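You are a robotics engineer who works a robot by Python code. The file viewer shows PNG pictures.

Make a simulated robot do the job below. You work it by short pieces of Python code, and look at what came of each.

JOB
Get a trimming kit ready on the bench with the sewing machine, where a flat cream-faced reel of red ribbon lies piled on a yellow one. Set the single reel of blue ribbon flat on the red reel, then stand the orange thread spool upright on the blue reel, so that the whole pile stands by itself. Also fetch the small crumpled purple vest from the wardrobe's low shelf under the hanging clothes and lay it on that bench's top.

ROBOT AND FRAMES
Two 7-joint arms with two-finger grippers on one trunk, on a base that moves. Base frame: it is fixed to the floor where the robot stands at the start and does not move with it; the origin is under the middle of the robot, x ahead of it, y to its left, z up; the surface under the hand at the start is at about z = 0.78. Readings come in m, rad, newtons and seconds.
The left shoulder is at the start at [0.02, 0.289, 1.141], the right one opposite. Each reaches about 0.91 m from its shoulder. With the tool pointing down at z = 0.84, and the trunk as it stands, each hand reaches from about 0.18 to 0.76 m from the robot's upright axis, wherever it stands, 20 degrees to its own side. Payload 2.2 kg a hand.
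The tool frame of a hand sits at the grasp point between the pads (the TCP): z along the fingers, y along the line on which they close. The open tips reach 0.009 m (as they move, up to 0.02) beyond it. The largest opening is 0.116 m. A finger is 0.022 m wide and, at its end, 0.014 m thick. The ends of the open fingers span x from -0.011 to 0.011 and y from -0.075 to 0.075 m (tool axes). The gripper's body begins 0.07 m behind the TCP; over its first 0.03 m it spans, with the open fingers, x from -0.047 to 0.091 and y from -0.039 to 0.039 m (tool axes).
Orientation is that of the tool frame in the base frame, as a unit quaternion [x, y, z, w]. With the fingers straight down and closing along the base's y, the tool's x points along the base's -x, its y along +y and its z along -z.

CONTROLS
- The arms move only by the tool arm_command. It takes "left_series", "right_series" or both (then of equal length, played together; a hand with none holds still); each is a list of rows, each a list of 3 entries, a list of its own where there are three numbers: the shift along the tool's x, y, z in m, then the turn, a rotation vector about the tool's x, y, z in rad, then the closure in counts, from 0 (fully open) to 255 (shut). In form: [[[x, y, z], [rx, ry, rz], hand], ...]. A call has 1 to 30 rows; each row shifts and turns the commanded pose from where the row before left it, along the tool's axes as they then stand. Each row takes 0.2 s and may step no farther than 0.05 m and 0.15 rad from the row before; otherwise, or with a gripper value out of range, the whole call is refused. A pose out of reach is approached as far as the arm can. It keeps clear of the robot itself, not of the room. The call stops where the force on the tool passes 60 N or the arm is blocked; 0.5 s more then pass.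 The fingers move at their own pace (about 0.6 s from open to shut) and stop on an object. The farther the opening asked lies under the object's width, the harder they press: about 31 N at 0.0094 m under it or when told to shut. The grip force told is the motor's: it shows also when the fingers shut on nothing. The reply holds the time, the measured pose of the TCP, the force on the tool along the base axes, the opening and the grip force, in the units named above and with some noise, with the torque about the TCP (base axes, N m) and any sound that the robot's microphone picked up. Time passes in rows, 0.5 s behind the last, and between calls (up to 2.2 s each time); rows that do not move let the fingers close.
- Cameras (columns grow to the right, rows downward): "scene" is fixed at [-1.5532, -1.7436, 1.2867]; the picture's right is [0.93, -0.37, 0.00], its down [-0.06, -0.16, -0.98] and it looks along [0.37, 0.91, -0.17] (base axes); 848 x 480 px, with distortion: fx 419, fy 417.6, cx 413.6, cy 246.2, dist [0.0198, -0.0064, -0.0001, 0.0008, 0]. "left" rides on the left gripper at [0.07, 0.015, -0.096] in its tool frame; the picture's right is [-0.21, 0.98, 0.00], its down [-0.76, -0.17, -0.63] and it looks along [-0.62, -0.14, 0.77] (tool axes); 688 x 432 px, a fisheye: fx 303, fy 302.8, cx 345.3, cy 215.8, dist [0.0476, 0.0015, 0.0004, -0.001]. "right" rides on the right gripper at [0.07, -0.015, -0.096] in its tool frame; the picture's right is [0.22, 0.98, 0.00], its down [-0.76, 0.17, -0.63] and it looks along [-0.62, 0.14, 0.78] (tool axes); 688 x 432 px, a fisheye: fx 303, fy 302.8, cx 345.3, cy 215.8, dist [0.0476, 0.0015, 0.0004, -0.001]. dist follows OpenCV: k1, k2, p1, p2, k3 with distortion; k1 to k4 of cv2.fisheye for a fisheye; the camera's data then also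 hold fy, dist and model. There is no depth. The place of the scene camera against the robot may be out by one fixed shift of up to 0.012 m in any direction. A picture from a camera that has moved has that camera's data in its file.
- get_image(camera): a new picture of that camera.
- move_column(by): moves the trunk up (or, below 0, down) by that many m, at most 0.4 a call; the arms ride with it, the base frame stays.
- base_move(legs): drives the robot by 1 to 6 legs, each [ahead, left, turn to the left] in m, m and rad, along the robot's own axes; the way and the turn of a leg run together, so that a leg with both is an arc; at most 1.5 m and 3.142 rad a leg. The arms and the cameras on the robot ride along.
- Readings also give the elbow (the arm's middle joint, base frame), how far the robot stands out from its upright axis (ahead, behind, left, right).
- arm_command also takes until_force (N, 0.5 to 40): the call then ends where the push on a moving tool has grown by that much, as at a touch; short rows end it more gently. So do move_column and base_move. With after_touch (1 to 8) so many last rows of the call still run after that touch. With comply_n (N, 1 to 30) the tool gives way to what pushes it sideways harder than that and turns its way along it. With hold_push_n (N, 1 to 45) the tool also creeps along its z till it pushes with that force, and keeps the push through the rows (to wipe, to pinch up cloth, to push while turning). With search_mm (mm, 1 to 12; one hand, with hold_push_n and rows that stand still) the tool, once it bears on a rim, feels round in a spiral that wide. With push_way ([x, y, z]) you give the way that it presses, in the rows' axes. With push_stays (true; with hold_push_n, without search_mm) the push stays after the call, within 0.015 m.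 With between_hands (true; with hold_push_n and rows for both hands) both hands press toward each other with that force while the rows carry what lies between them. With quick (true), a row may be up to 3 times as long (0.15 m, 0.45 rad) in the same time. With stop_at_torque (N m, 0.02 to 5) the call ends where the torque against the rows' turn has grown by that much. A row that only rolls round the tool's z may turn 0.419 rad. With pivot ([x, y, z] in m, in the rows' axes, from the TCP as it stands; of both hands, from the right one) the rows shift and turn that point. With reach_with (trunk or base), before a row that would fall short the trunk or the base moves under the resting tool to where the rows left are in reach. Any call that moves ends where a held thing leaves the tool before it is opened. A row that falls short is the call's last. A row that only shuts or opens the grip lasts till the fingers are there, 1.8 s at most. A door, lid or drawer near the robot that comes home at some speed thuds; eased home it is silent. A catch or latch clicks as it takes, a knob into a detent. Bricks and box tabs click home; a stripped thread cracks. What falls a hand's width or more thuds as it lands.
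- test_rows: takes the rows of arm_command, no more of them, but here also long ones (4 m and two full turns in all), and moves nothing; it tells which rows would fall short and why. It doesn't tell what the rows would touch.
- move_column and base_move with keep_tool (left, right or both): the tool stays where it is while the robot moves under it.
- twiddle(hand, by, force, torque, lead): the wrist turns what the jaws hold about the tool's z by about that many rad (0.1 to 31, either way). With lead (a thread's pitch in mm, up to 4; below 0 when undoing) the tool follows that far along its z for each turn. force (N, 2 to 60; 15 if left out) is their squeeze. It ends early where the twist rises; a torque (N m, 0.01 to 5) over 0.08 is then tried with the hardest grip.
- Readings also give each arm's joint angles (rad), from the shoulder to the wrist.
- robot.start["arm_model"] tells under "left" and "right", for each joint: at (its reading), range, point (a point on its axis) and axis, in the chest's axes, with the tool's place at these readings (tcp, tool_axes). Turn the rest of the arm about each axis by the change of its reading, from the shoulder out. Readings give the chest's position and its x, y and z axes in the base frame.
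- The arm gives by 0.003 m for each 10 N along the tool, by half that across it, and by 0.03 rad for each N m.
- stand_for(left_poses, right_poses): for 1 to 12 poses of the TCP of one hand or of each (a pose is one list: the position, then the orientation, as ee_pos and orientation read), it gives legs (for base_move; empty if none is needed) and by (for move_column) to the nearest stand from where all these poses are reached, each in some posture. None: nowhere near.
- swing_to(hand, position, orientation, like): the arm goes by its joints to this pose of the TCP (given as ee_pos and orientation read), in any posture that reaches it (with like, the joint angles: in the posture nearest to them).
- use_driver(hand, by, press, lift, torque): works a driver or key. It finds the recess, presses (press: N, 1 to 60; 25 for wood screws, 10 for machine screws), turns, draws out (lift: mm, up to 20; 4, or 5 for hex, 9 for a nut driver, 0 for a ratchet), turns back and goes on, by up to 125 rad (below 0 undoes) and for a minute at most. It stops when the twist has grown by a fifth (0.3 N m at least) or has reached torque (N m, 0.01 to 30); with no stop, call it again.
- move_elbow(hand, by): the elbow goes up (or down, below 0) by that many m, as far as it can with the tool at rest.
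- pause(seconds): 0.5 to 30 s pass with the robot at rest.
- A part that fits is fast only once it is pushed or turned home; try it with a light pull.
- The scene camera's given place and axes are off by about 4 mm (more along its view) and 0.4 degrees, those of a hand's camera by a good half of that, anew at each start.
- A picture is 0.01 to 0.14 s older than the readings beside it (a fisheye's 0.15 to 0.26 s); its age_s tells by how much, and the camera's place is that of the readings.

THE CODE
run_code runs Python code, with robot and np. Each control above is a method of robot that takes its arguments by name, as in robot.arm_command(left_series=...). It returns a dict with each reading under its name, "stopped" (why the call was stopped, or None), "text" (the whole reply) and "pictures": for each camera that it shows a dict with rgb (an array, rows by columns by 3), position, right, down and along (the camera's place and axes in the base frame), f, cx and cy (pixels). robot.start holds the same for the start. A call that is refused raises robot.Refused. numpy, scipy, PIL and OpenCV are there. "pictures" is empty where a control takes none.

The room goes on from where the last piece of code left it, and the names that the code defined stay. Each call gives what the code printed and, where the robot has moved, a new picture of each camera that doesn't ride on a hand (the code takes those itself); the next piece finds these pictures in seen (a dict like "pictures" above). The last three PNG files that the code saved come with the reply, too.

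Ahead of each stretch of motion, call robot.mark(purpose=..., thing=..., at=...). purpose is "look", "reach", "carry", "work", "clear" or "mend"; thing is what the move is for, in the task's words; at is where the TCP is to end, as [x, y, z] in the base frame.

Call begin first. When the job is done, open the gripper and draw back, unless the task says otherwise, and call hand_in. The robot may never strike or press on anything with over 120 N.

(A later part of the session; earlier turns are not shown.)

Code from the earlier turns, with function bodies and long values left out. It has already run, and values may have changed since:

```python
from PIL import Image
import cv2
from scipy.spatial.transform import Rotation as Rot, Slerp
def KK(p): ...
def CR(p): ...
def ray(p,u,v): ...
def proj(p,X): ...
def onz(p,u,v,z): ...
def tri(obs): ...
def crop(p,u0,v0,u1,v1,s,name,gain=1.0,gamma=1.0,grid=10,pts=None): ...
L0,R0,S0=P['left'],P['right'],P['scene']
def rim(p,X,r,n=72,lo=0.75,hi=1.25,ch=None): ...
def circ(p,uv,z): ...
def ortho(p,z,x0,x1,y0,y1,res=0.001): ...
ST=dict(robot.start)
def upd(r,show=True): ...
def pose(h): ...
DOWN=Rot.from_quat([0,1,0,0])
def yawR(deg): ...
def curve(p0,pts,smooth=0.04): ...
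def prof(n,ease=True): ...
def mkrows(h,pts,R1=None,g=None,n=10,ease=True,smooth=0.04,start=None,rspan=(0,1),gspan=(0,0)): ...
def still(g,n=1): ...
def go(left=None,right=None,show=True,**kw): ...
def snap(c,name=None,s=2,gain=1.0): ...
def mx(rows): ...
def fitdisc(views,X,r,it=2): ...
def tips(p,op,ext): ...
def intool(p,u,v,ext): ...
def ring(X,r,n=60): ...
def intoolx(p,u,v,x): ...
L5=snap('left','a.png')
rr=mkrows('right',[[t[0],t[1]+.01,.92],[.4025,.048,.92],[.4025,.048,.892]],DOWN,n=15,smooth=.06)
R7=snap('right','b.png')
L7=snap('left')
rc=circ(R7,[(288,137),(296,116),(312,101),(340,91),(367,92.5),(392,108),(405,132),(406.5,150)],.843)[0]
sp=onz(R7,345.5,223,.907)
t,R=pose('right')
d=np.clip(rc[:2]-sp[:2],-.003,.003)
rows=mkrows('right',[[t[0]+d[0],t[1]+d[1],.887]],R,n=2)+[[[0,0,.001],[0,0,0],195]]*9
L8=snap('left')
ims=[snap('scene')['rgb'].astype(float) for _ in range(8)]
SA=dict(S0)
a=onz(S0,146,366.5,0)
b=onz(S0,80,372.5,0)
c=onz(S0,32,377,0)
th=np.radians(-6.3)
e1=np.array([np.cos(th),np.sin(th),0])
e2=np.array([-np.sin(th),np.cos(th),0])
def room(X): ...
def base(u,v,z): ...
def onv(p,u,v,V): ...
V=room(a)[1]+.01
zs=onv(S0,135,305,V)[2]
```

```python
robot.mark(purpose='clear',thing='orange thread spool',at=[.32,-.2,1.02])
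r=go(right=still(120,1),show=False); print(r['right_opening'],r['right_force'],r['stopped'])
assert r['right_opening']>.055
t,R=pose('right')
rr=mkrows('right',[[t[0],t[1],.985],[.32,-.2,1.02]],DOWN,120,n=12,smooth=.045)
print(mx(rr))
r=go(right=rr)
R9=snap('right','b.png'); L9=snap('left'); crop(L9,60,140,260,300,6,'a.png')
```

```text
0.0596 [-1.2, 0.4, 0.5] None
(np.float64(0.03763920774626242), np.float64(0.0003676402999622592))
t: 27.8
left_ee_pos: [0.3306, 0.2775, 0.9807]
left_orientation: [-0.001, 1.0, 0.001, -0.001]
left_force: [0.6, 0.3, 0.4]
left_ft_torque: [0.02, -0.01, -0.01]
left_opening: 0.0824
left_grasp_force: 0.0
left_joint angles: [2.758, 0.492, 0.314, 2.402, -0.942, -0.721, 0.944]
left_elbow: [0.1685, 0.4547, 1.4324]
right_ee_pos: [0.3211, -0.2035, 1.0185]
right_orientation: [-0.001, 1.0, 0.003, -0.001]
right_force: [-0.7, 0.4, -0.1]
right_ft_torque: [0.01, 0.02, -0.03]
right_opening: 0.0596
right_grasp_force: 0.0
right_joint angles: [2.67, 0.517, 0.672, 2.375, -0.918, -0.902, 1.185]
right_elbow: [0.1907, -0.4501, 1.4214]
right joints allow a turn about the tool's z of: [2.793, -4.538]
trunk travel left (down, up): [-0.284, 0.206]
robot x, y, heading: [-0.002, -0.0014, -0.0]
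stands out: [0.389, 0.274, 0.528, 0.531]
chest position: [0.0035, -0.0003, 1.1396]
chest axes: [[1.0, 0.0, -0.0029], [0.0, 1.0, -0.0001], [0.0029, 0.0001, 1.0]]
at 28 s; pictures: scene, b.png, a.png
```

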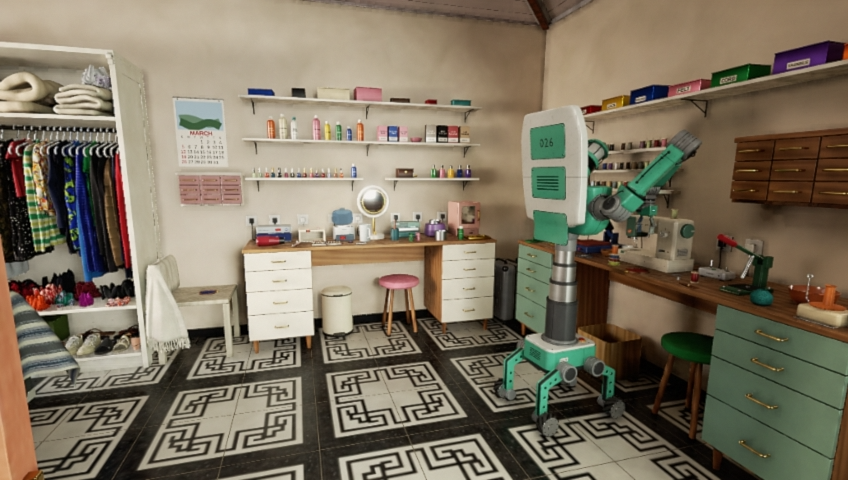

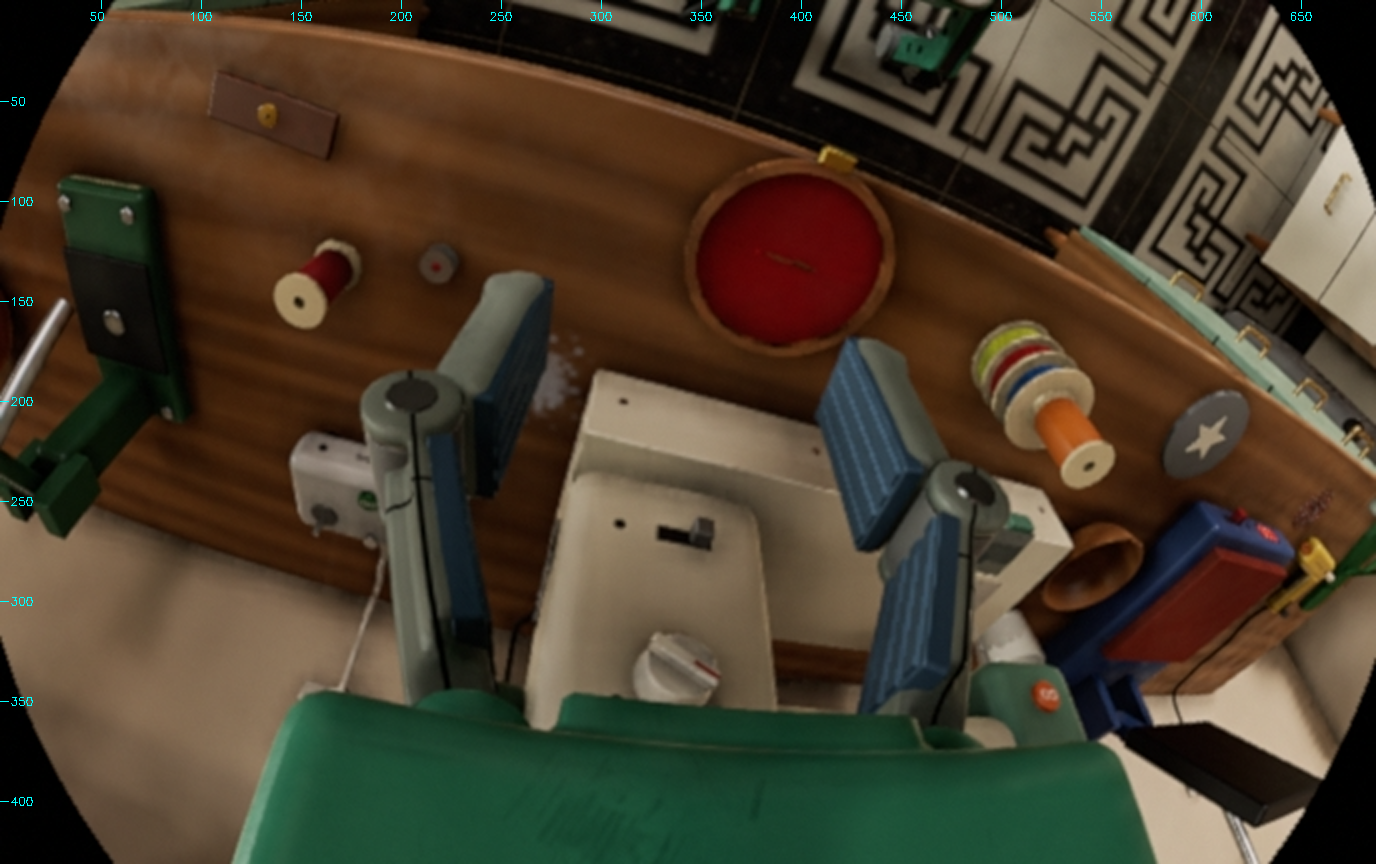

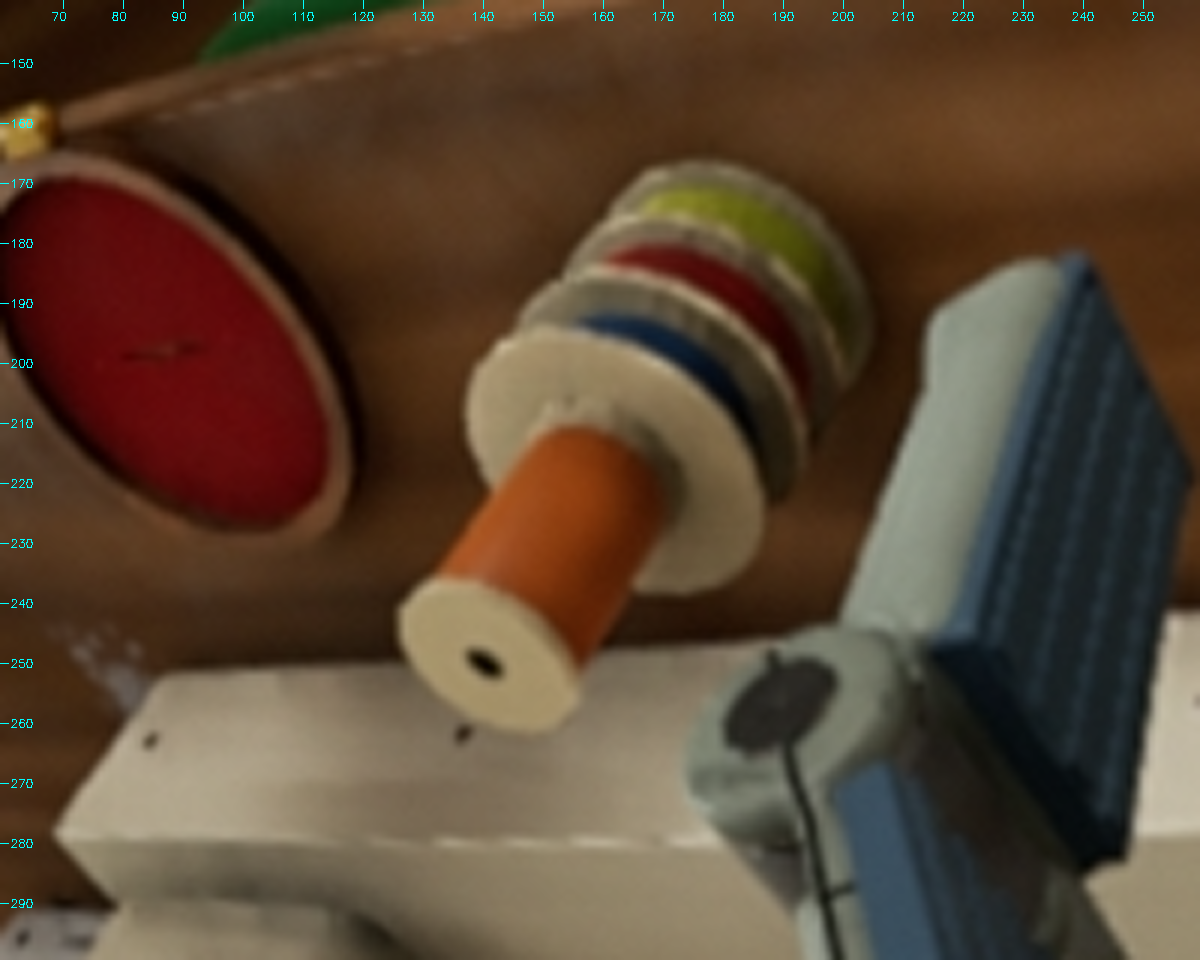

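```python
def leg(a,b):
    th=b[2]-a[2]; d=np.array(b[:2])-np.array(a[:2]); m=a[2]+th/2
    v=np.array([[np.cos(m),np.sin(m)],[-np.sin(m),np.cos(m)]])@d/np.sinc(th/2/np.pi)
    return [float(v[0]),float(v[1]),float(th)]
def here(): return list(ST['robot x, y, heading'])
robot.mark(purpose='reach',thing='purple vest',at=[-2.56,1.54,.48])
l=leg(here(),[-.8,.15,1.2]); print(l)
r=upd(robot.base_move(legs=[l]),False); print(here(),r['stopped'],r['t'])
LA=snap('left'); RA=snap('right')
if r['stopped'] is None and np.hypot(here()[0]+.8,here()[1]-.15)<.1:
    l=leg(here(),[-1.62,.53,2.2]); print(l)
    r=upd(robot.base_move(legs=[l]))
LB=snap('left','a.png'); RB=snap('right','b.png')
```

```text
[-0.6090200194609953, 0.6115804598325748, 1.2]
[-0.7978, 0.1447, 1.208] None 32.8
[0.511812331200487, 0.795983112841329, 0.9920000000000002]
t: 38.0
left_ee_pos: [-2.0362, 0.644, 0.9811]
left_orientation: [0.89, -0.456, 0.0, 0.002]
left_force: [0.0, -0.6, 0.5]
left_ft_torque: [-0.02, -0.03, 0.0]
left_opening: 0.0824
left_grasp_force: 0.0
left_joint angles: [2.758, 0.49, 0.318, 2.403, -0.941, -0.721, 0.946]
left_elbow: [-2.0831, 0.409, 1.4298]
right_ee_pos: [-1.6383, 0.9153, 1.0183]
right_orientation: [0.89, -0.456, 0.0, 0.004]
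right_force: [-0.4, 0.9, -0.2]
right_ft_torque: [-0.01, -0.05, -0.01]
right_opening: 0.0596
right_grasp_force: 0.0
right_joint angles: [2.67, 0.518, 0.67, 2.375, -0.92, -0.902, 1.183]
right_elbow: [-1.3607, 0.9553, 1.4185]
trunk travel left (down, up): [-0.284, 0.206]
robot x, y, heading: [-1.6189, 0.5376, 2.191]
stands out: [0.389, 0.298, 0.527, 0.532]
chest position: [-1.6204, 0.5386, 1.1397]
chest axes: [[-0.5829, 0.8125, -0.0028], [-0.8125, -0.5829, -0.0001], [-0.0017, 0.0022, 1.0]]
cut short: leg 1
at 38 s; pictures: scene, a.png, b.png
```

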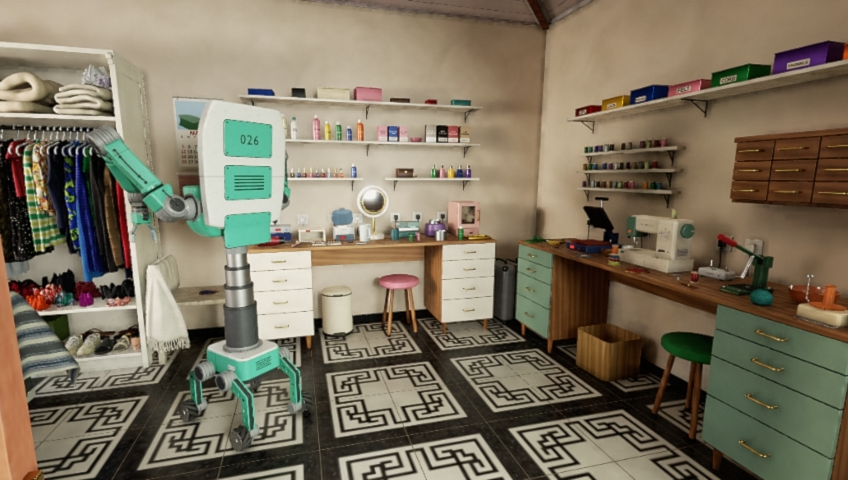

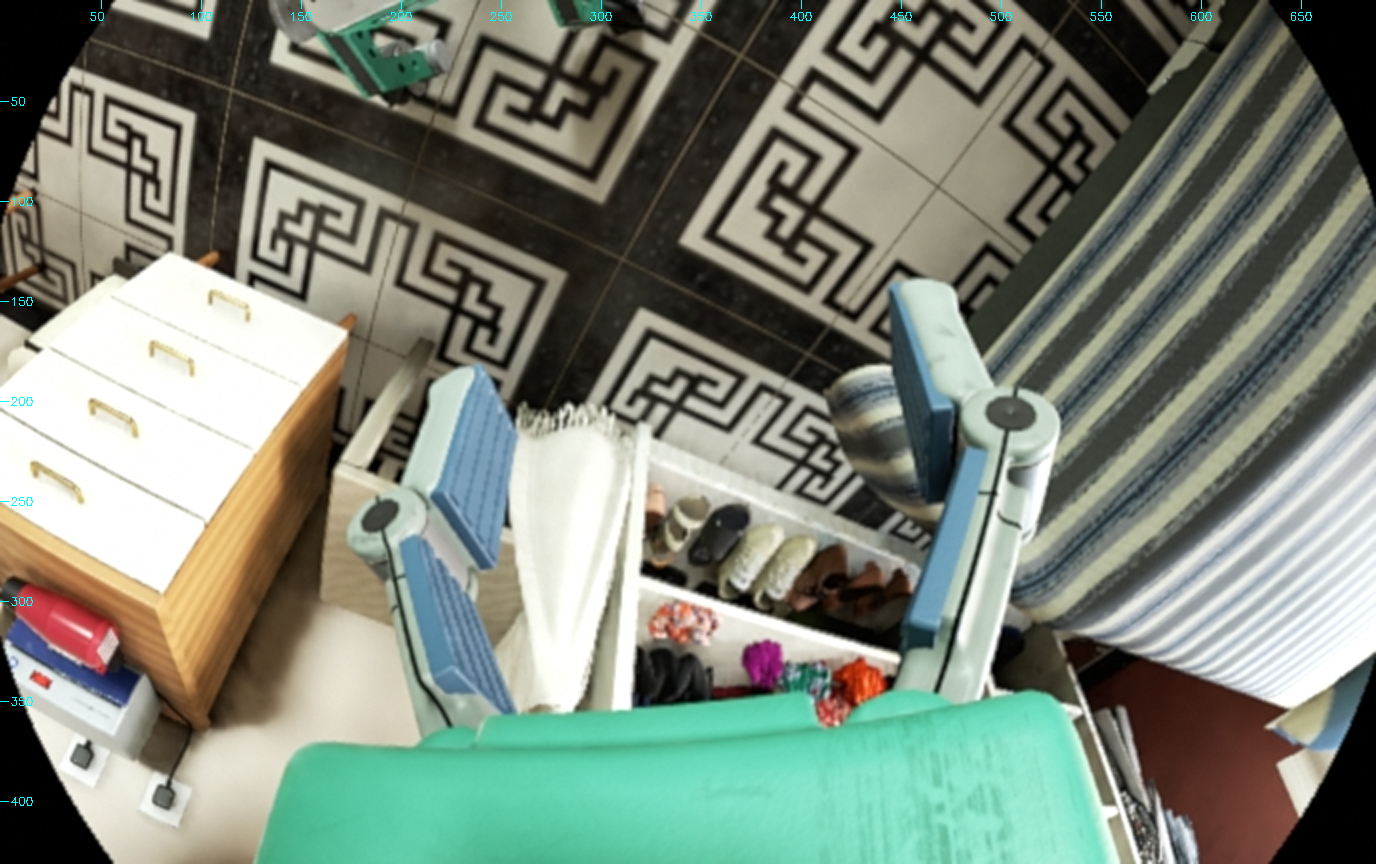

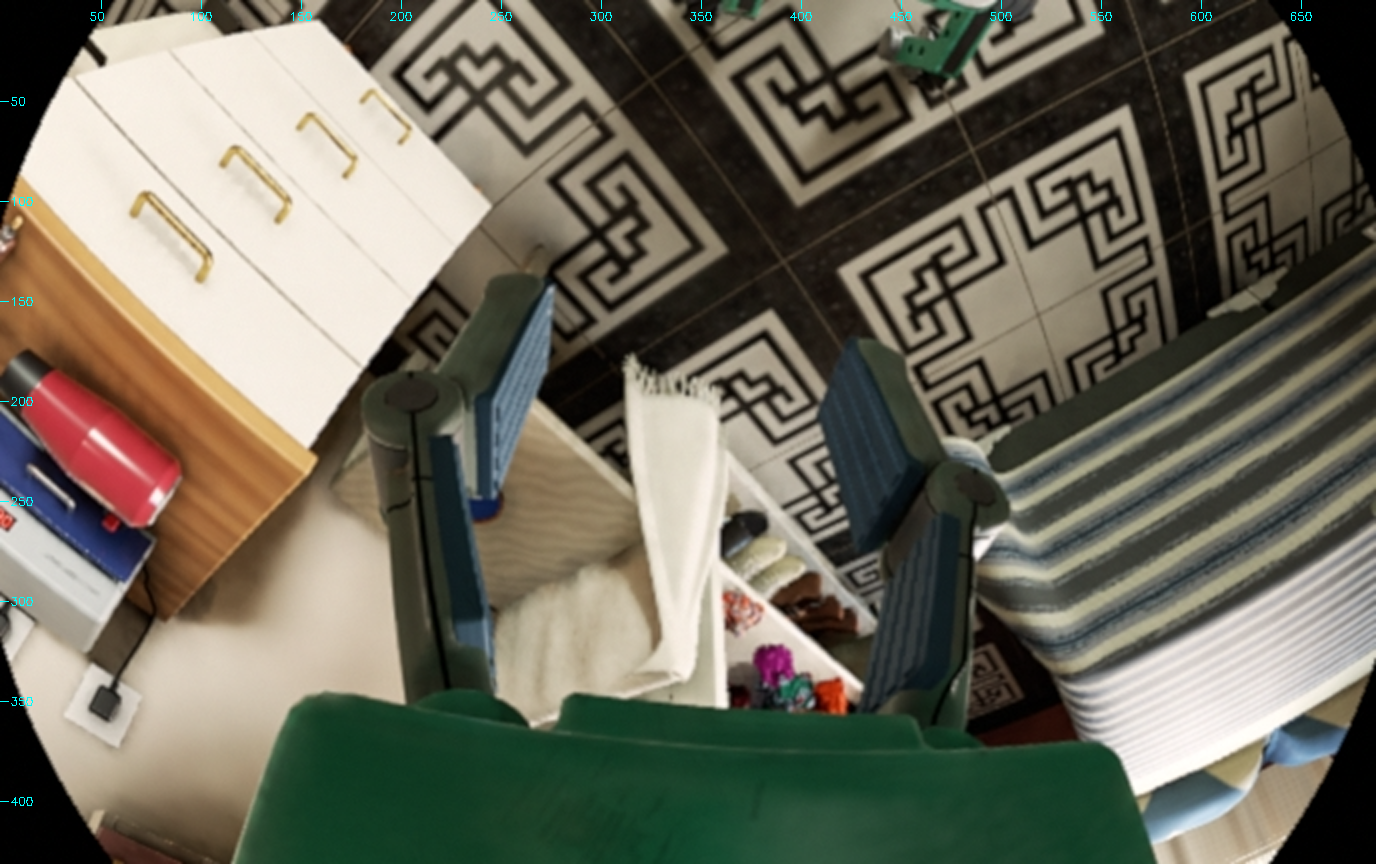

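```python
print(r['stopped'],[k for k in r.keys()])
LB=snap('left'); RB=snap('right')
th=np.radians(-5.5); e1=np.array([np.cos(th),np.sin(th),0]); e2=np.array([-np.sin(th),np.cos(th),0])
def T(obs): X,e=tri(obs); return 'base',X,'room',room(X),e
print('vest',T([(LB,381,331),(RB,386,331),(S0,85.5,299)]))
print('vest',T([(LB,381,331),(RB,386,331)]))
print('wardrobe foot',room(onz(LB,322,211,0)),T([(LB,322,211),(S0,146,366.5)]))
print('shelf corner',T([(LB,319,290),(S0,135.5,305)]))
print('blanket tip',T([(LB,414,197),(S0,73,386)]),T([(LB,430,183),(S0,79,367)]))
print('bed feet',room(onz(LB,573,46,0)),room(onz(RB,603,157,0)),T([(LB,573,46),(RB,603,157)]))
def ortho2(p,z,u0,u1,v0,v1,res):
    us=np.arange(u0,u1,res); vs=np.arange(v1,v0,-res); U,V=np.meshgrid(us,vs)
    W=np.outer(U.ravel(),e1)+np.outer(V.ravel(),e2)+[0,0,z]; uv=proj(p,W).astype(np.float32)
    a=cv2.remap(p['rgb'],uv[:,0].reshape(U.shape),uv[:,1].reshape(U.shape),cv2.INTER_CUBIC)
    st=.2 if res>.0015 else .1
    for u in np.arange(np.ceil(u0/st)*st,u1,st):
        j=int((u-u0)/res); cv2.line(a,(j,0),(j,a.shape[0]),(0,200,200),1); cv2.putText(a,'%.1f'%u,(j+2,12),0,.45,(0,255,255),1)
    for v in np.arange(np.ceil(v0/st)*st,v1,st):
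        j=int((v1-v)/res); cv2.line(a,(0,j),(a.shape[1],j),(0,200,200),1); cv2.putText(a,'%.1f'%v,(2,j-2),0,.45,(0,255,255),1)
    return a
Image.fromarray(np.hstack([ortho2(p,0,-3.2,-1.5,-.2,1.6,.0022) for p in (LB,RB)])).save('a.png')
crop(LB,290,150,540,380,5,'b.png'); crop(RB,330,190,580,380,5,'c.png')
```

```text
None ['stopped', 'text', 't', 'left_ee_pos', 'left_orientation', 'left_force', 'left_ft_torque', 'left_opening', 'left_grasp_force', 'left_joint angles', 'left_elbow', 'right_ee_pos', 'right_orientation', 'right_force', 'right_ft_torque', 'right_opening', 'right_grasp_force', 'right_joint angles', 'right_elbow', 'trunk travel left (down, up)', 'robot x, y, heading', 'stands out', 'chest position', 'chest axes', 'cut short', 'pictures']
vest ('base', array([-2.5496,  1.5006,  0.4804]), 'room', array([-2.6817,  1.2493,  0.4804]), [1.81, 0.94, 1.79])
vest ('base', array([-2.5623,  1.5093,  0.4762]), 'room', array([-2.6952,  1.2567,  0.4762]), [0.06, 0.06])
wardrobe foot [-2.3692  1.1749  0.    ] ('base', array([-2.2409,  1.4036, -0.0082]), 'room', array([-2.3651,  1.1823, -0.0082]), [1.46, 1.19])
shelf corner ('base', array([-2.2596,  1.4103,  0.4262]), 'room', array([-2.3844,  1.1873,  0.4262]), [1.49, 0.97])
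blanket tip ('base', array([-2.5526,  1.1329,  0.0529]), 'room', array([-2.6495,  0.883 ,  0.0529]), [1.93, 1.7]) ('base', array([-2.4636,  0.9607,  0.2359]), 'room', array([-2.5443,  0.7201,  0.2359]), [5.23, 3.88])
bed feet [-2.836  -0.0047  0.    ] [-2.875  -0.0381  0.    ] ('base', array([-2.7425,  0.2983,  0.1069]), 'room', array([-2.7585,  0.034 ,  0.1069]), [0.02, 0.02])
at 38 s; pictures: a.png, b.png, c.png
```

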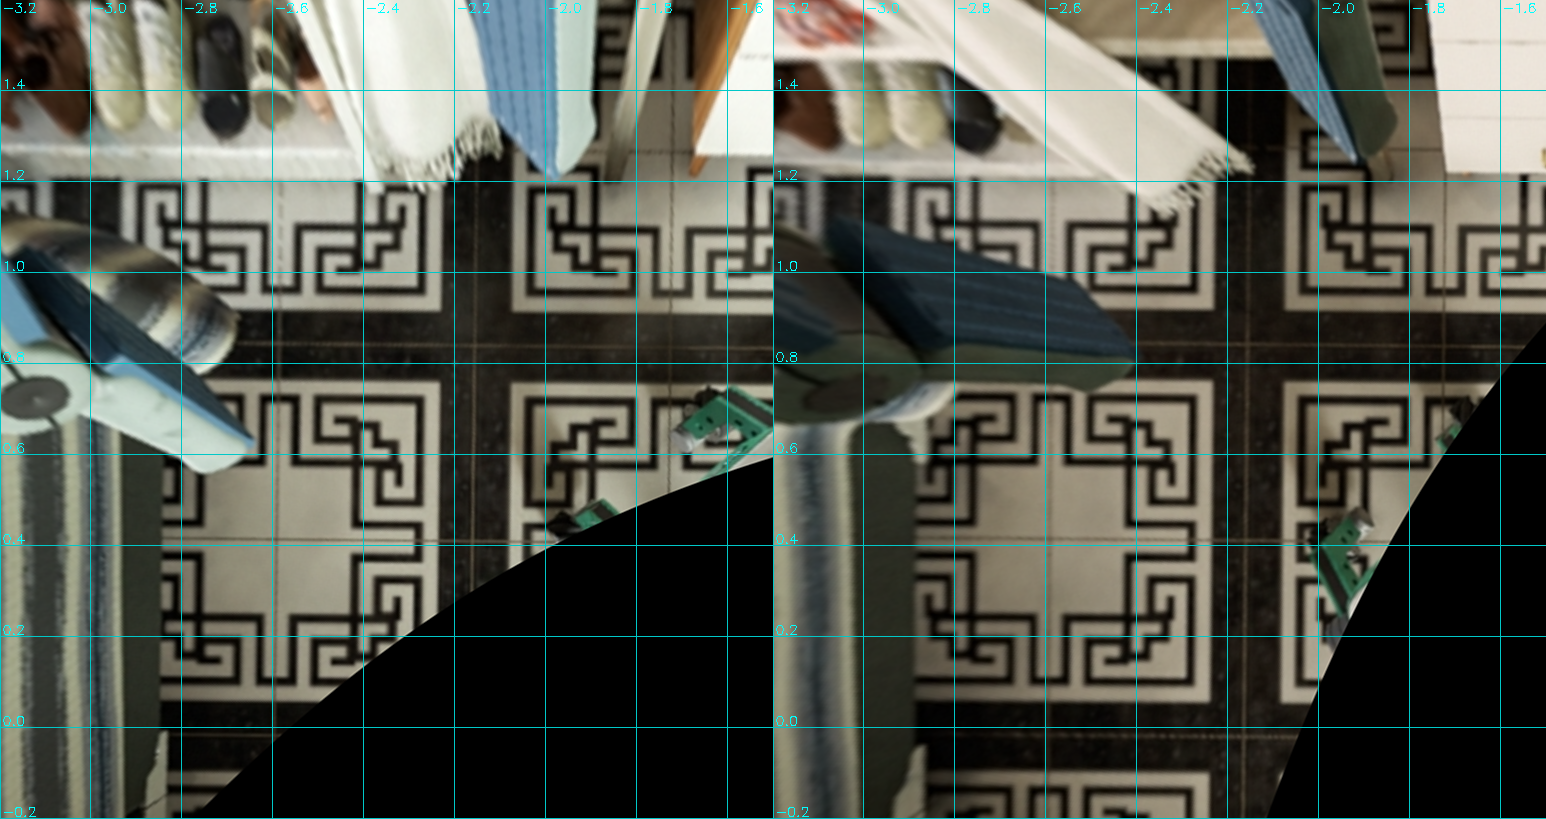

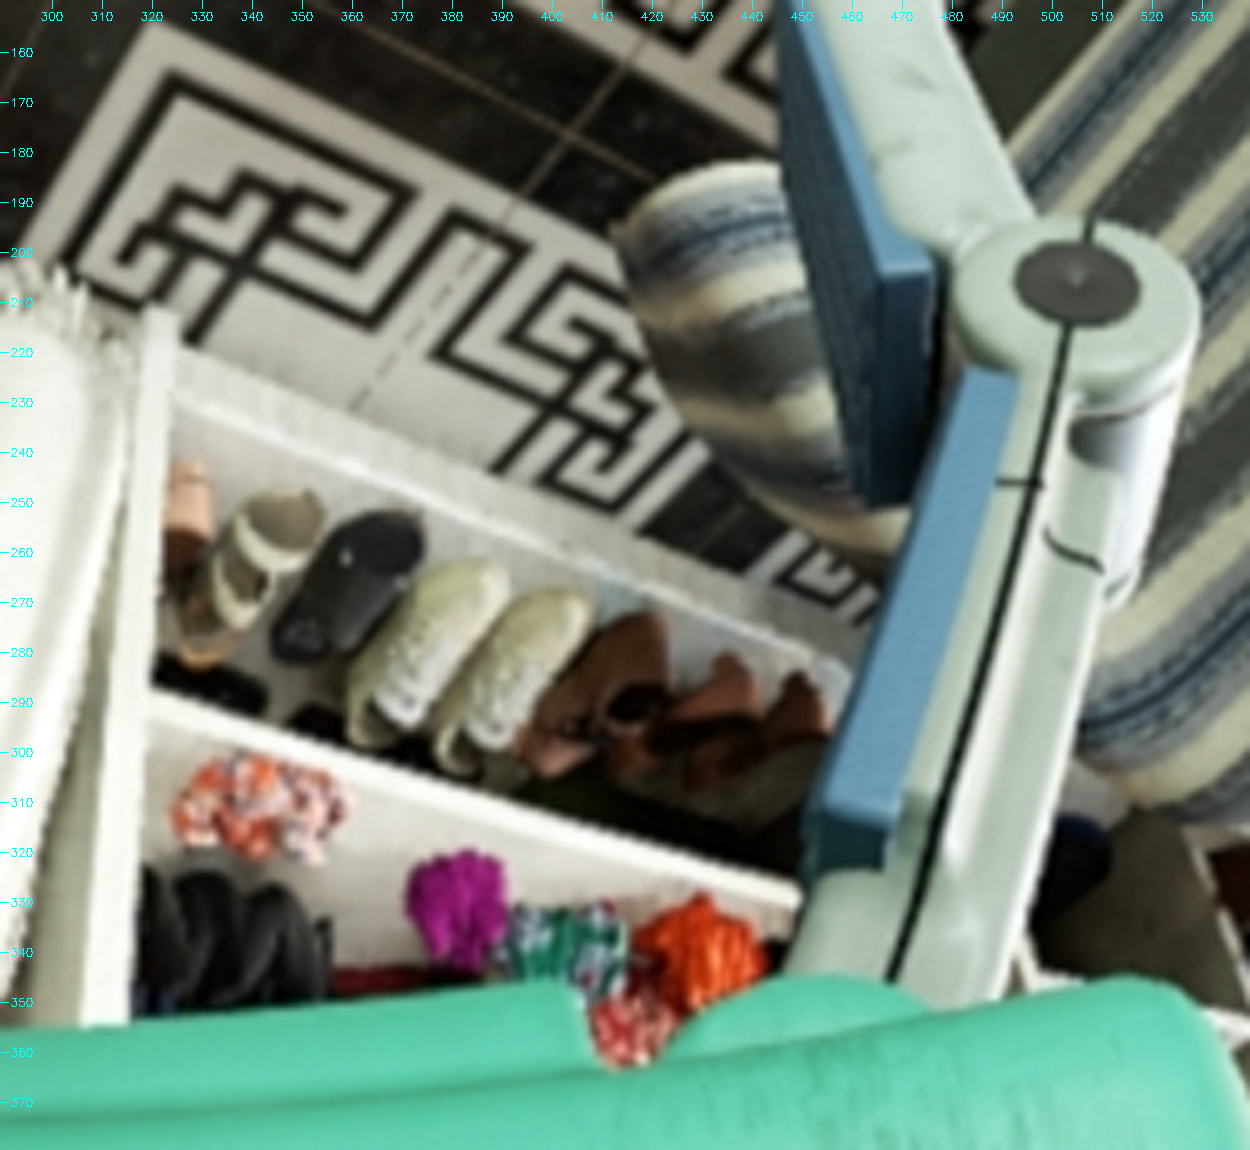

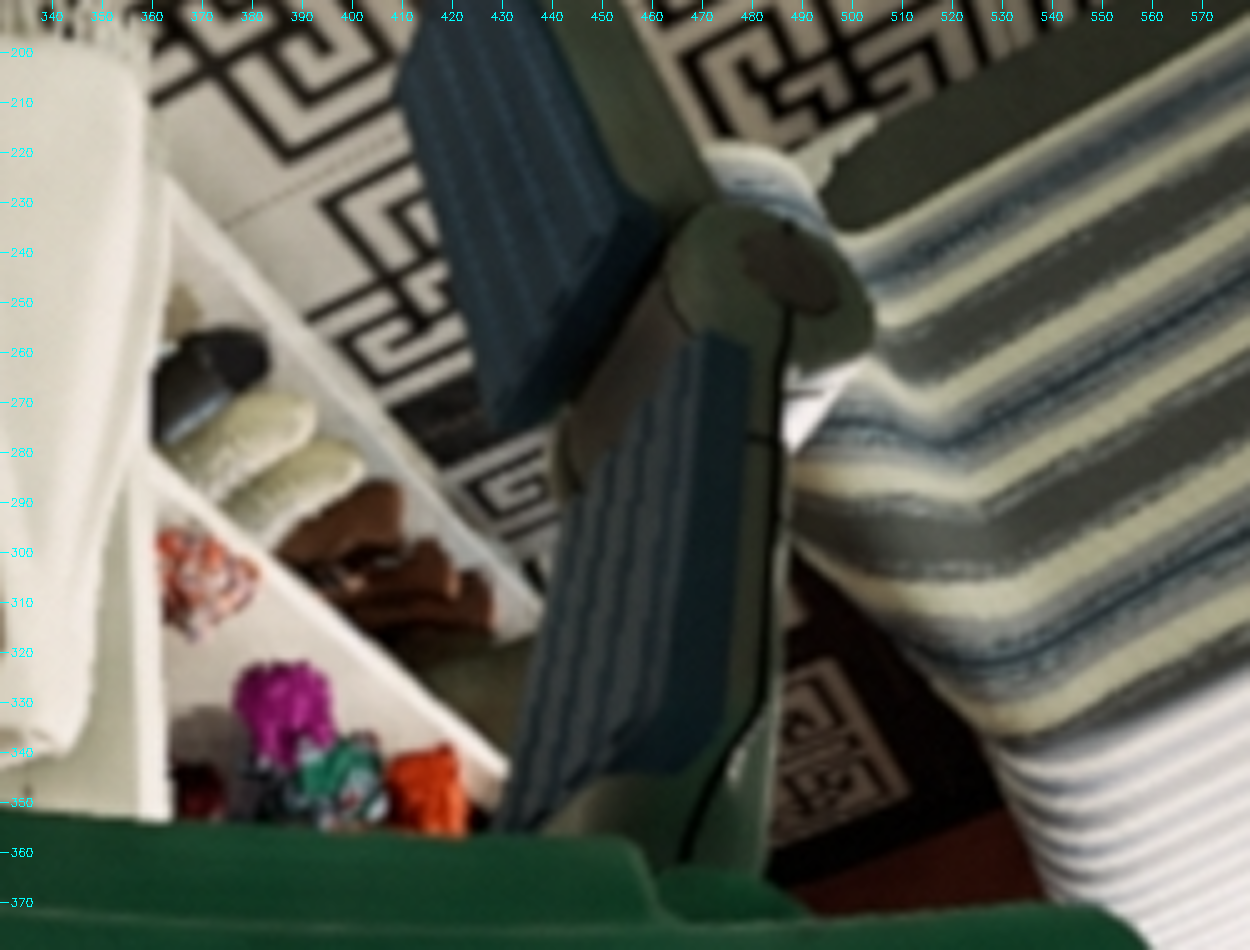

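```python
for s in [(79,367),(79,372),(66,369),(50,371)]:
    best=sorted([(sum(tri([(LB,*q),(S0,*s)])[1]),q) for q in [(412,196),(416,191),(420,187),(425,184),(430,183),(435,182),(440,181.5),(445,182)]])[:2]
    print(s,[(round(e,1),q,room(tri([(LB,*q),(S0,*s)])[0])) for e,q in best])
print('bed corner',T([(LB,524,311),(RB,533,337)]),T([(RB,527,335),(S0,14,291)]))
print('throw',T([(LB,280,353),(RB,340,340)]),T([(RB,340,340),(S0,150,265)]))
print(room([*here()[:2],0]))
```

```text
(79, 367) [(0.3, (412, 196), array([-2.5691,  0.8161,  0.1903])), (1.0, (416, 191), array([-2.558 ,  0.7849,  0.2038]))]
(79, 372) [(1.9, (412, 196), array([-2.5849,  0.8337,  0.1543])), (3.2, (416, 191), array([-2.5731,  0.801 ,  0.1689]))]
(66, 369) [(0.5, (435, 182), array([-2.5816,  0.7099,  0.2302])), (3.3, (440, 181.5), array([-2.5823,  0.6965,  0.2384]))]
(50, 371) [(8.3, (445, 182), array([-2.6297,  0.6909,  0.2309])), (12.6, (440, 181.5), array([-2.626 ,  0.6999,  0.2246]))]
bed corner ('base', array([-2.6941,  0.9763,  0.6942]), 'room', array([-2.7753,  0.7136,  0.6942]), [0.26, 0.2]) ('base', array([-2.6803,  0.9924,  0.6811]), 'room', array([-2.763 ,  0.7309,  0.6811]), [0.56, 0.41])
throw ('base', array([-2.1591,  1.4006,  0.7035]), 'room', array([-2.2834,  1.1872,  0.7035]), [1.64, 1.67]) ('base', array([-2.1531,  1.4006,  0.6986]), 'room', array([-2.2774,  1.1878,  0.6986]), [4.15, 1.91])
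[-1.663  0.38   0.   ]
at 38 s; pictures: none, as the robot has not moved
```

```python
g=base(-2.21,.62,0); l=leg(here(),[g[0],g[1],np.radians(93)+th]); print(g,l)
robot.mark(purpose='reach',thing='purple vest',at=[-2.555,1.505,.48])
r=upd(robot.base_move(legs=[l]))
LC=snap('left','a.png'); RC=snap('right','b.png')
```

```text
[-2.1404  0.829   0.    ] [0.4355619454153052, 0.42490185996776125, -0.6638369045049615]
t: 41.9
left_ee_pos: [-2.4046, 1.1678, 0.9812]
left_orientation: [-0.693, 0.721, -0.002, 0.0]
left_force: [0.5, -0.1, -0.5]
left_ft_torque: [0.01, -0.01, 0.0]
left_opening: 0.0824
left_grasp_force: 0.0
left_joint angles: [2.758, 0.494, 0.314, 2.402, -0.942, -0.721, 0.944]
left_elbow: [-2.5874, 1.0134, 1.4308]
right_ee_pos: [-1.9249, 1.1367, 1.0189]
right_orientation: [-0.693, 0.721, 0.001, -0.002]
right_force: [-0.5, 0.4, -0.2]
right_ft_torque: [0.01, 0.01, -0.02]
right_opening: 0.0596
right_grasp_force: 0.1
right_joint angles: [2.669, 0.515, 0.672, 2.374, -0.918, -0.902, 1.185]
right_elbow: [-1.6827, 0.9947, 1.4196]
trunk travel left (down, up): [-0.284, 0.206]
robot x, y, heading: [-2.1391, 0.8238, 1.532]
stands out: [0.389, 0.293, 0.528, 0.53]
chest position: [-2.1417, 0.8289, 1.139]
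chest axes: [[0.0403, 0.9992, -0.0029], [-0.9992, 0.0403, -0.0004], [-0.0003, 0.0029, 1.0]]
at 42 s; pictures: scene, a.png, b.png
```

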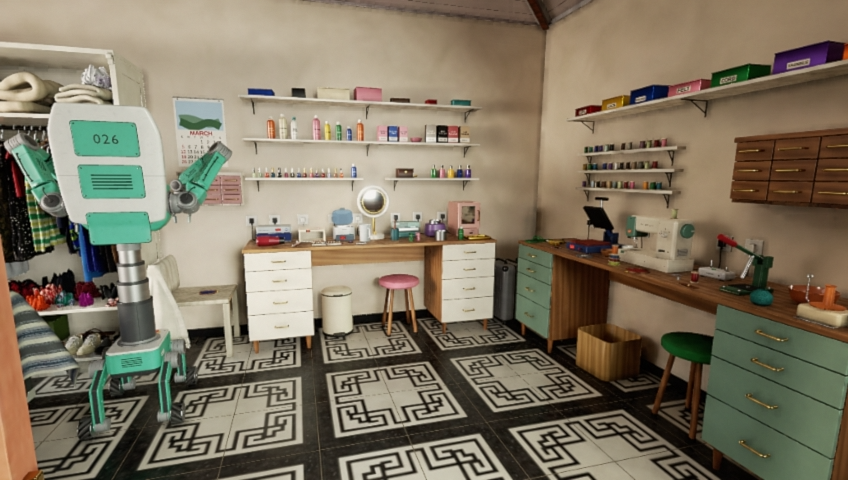

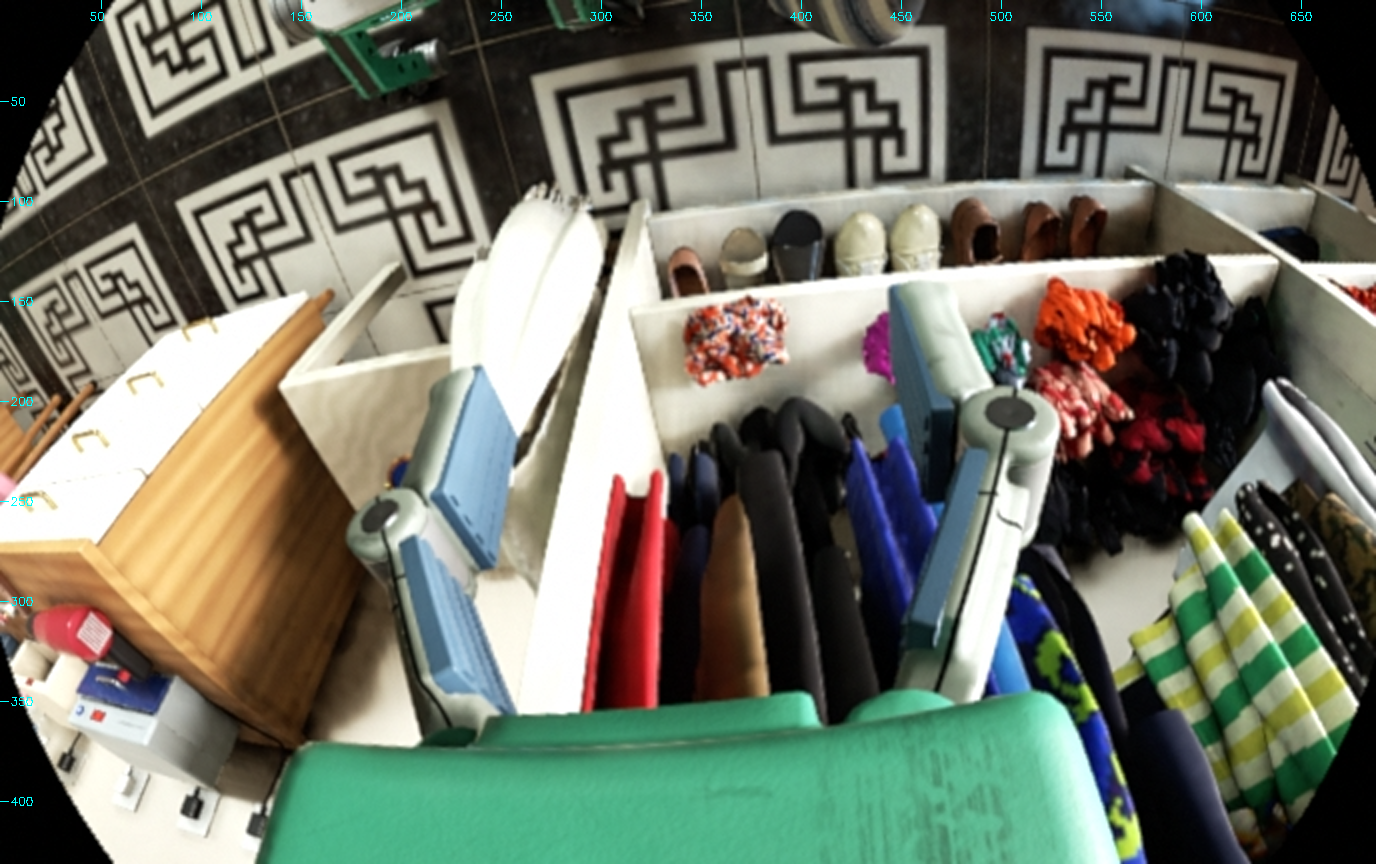

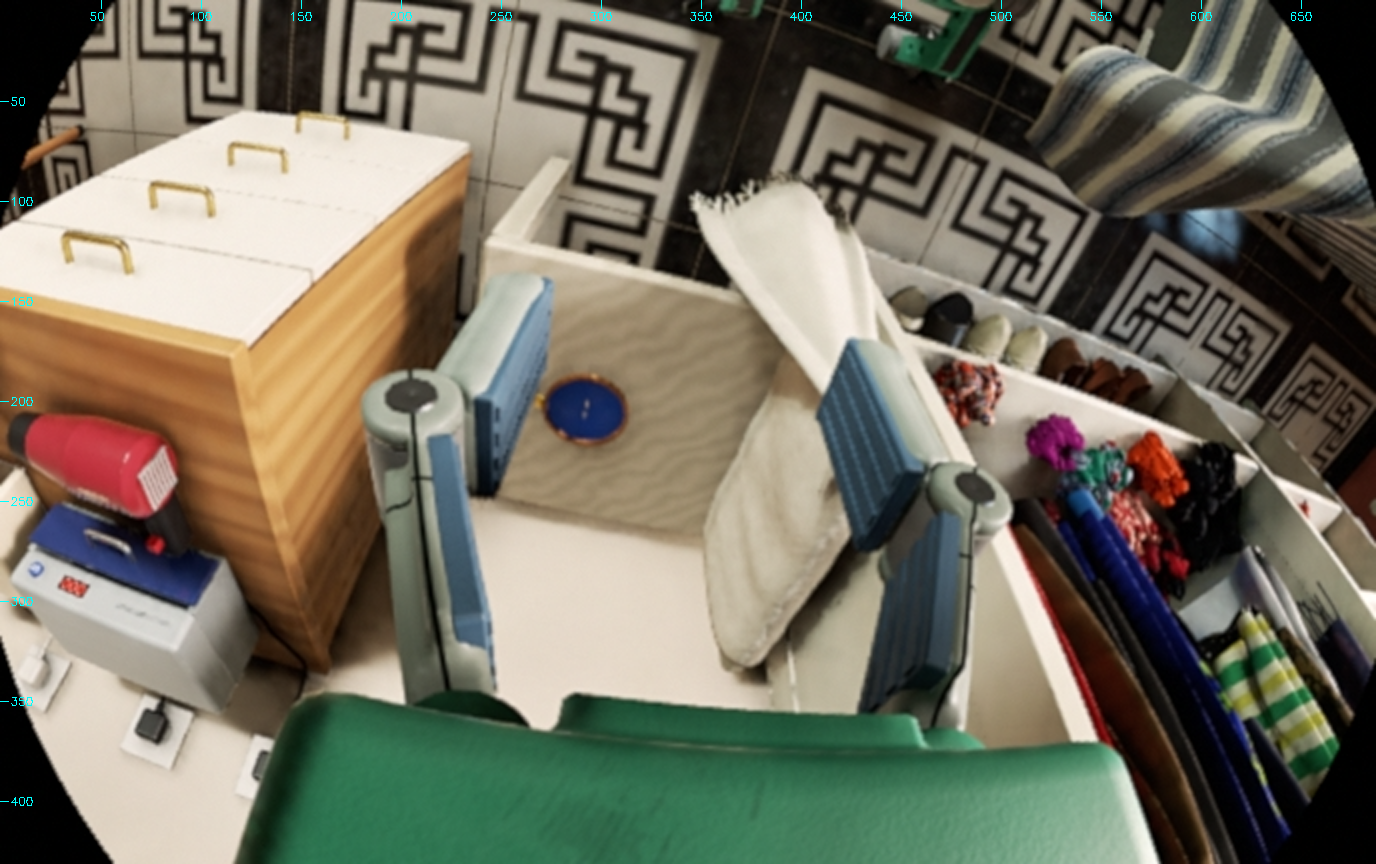

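```python
LC=snap('left'); RC=snap('right')
def pmask(p):
    a=p['rgb'].astype(float); R_,G_,B_=a[...,0],a[...,1],a[...,2]
    return (R_>50)&(B_>40)&(G_<0.55*B_)&(B_>0.55*R_)&(B_<1.25*R_)
def pblob(p,X=None):
    n,lab,st,cen=cv2.connectedComponentsWithStats(pmask(p).astype(np.uint8))
    if X is None: i=1+np.argmax(st[1:,4])
    else:
        d=np.linalg.norm(cen[1:]-proj(p,X)[0],axis=1)+1e4*(st[1:,4]<40); i=1+np.argmin(d)
    return lab==i,cen[i],st[i]
X0=[-2.555,1.505,.475]
obs=[(p,*pblob(p,X0)[1]) for p in (LB,RB,RC)]
print([pblob(p,X0)[1:] for p in (LB,RB,RC)]); print(T(obs))
print('blue hem',T([(LC,446,202),(RC,539,244)]),'navy',T([(LC,428,218),(RC,529,259)]))
print('plaid',T([(LC,595,256),(RC,622,305)]))
print('shelf far corner',T([(LC,639,129),(RC,629,232)]))
print('shelf edge',[room(onz(LC,u,v,.43)) for u,v in[(316,155),(400,142),(520,131)]])
print('teal',T([(LC,500,172),(RC,553,236)]))
crop(RC,480,180,600,280,10,'a.png'); crop(LC,400,120,560,250,8,'b.png')
def toolR(yaw_room,pitch): return Rot.from_euler('z',np.radians(yaw_room)+th)*Rot.from_euler('y',-pitch,degrees=True)*DOWN
RG=toolR(100,42); print(RG.as_matrix())
PG=base(-2.695,1.255,.478); PP=PG-RG.apply([0,0,.13]); print(room(PP))
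print(robot.stand_for(left_poses=[[*PP,*RG.as_quat()],[*PG,*RG.as_quat()]])['text'])
```

```text
[(array([381.3509, 331.2422]), array([372, 321,  19,  23, 322], dtype=int32)), (array([386.3333, 331.8876]), array([378, 324,  18,  19, 249], dtype=int32)), (array([527.2613, 220.6667]), array([514, 209,  27,  27, 444], dtype=int32))]
('base', array([-2.5603,  1.5038,  0.4815]), 'room', array([-2.6926,  1.2514,  0.4815]), [0.27, 0.71, 0.7])
blue hem ('base', array([-2.5318,  1.4912,  0.5989]), 'room', array([-2.6631,  1.2417,  0.5989]), [0.03, 0.02]) navy ('base', array([-2.4869,  1.5061,  0.6333]), 'room', array([-2.6198,  1.2608,  0.6333]), [4.84, 3.6])
plaid ('base', array([-2.7418,  1.4901,  0.8131]), 'room', array([-2.872 ,  1.2204,  0.8131]), [0.57, 0.35])
shelf far corner ('base', array([-3.2195,  1.5062,  0.4262]), 'room', array([-3.349 ,  1.1907,  0.4262]), [0.72, 0.5])
shelf edge [array([-2.3946,  1.1833,  0.43  ]), array([-2.5966,  1.1796,  0.43  ]), array([-2.9059,  1.1808,  0.43  ])]
teal ('base', array([-2.7034,  1.5359,  0.4826]), 'room', array([-2.8381,  1.2697,  0.4826]), [2.69, 1.98])
[[ 0.0583 -0.9969 -0.0525]
 [-0.7409 -0.0785  0.6671]
 [-0.6691  0.     -0.7431]]
[-2.6799  1.1693  0.5746]
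legs: [[0.075, 0.0, 0.0]]
by: -0.2
at 42 s; pictures: scene, a.png, b.png
```

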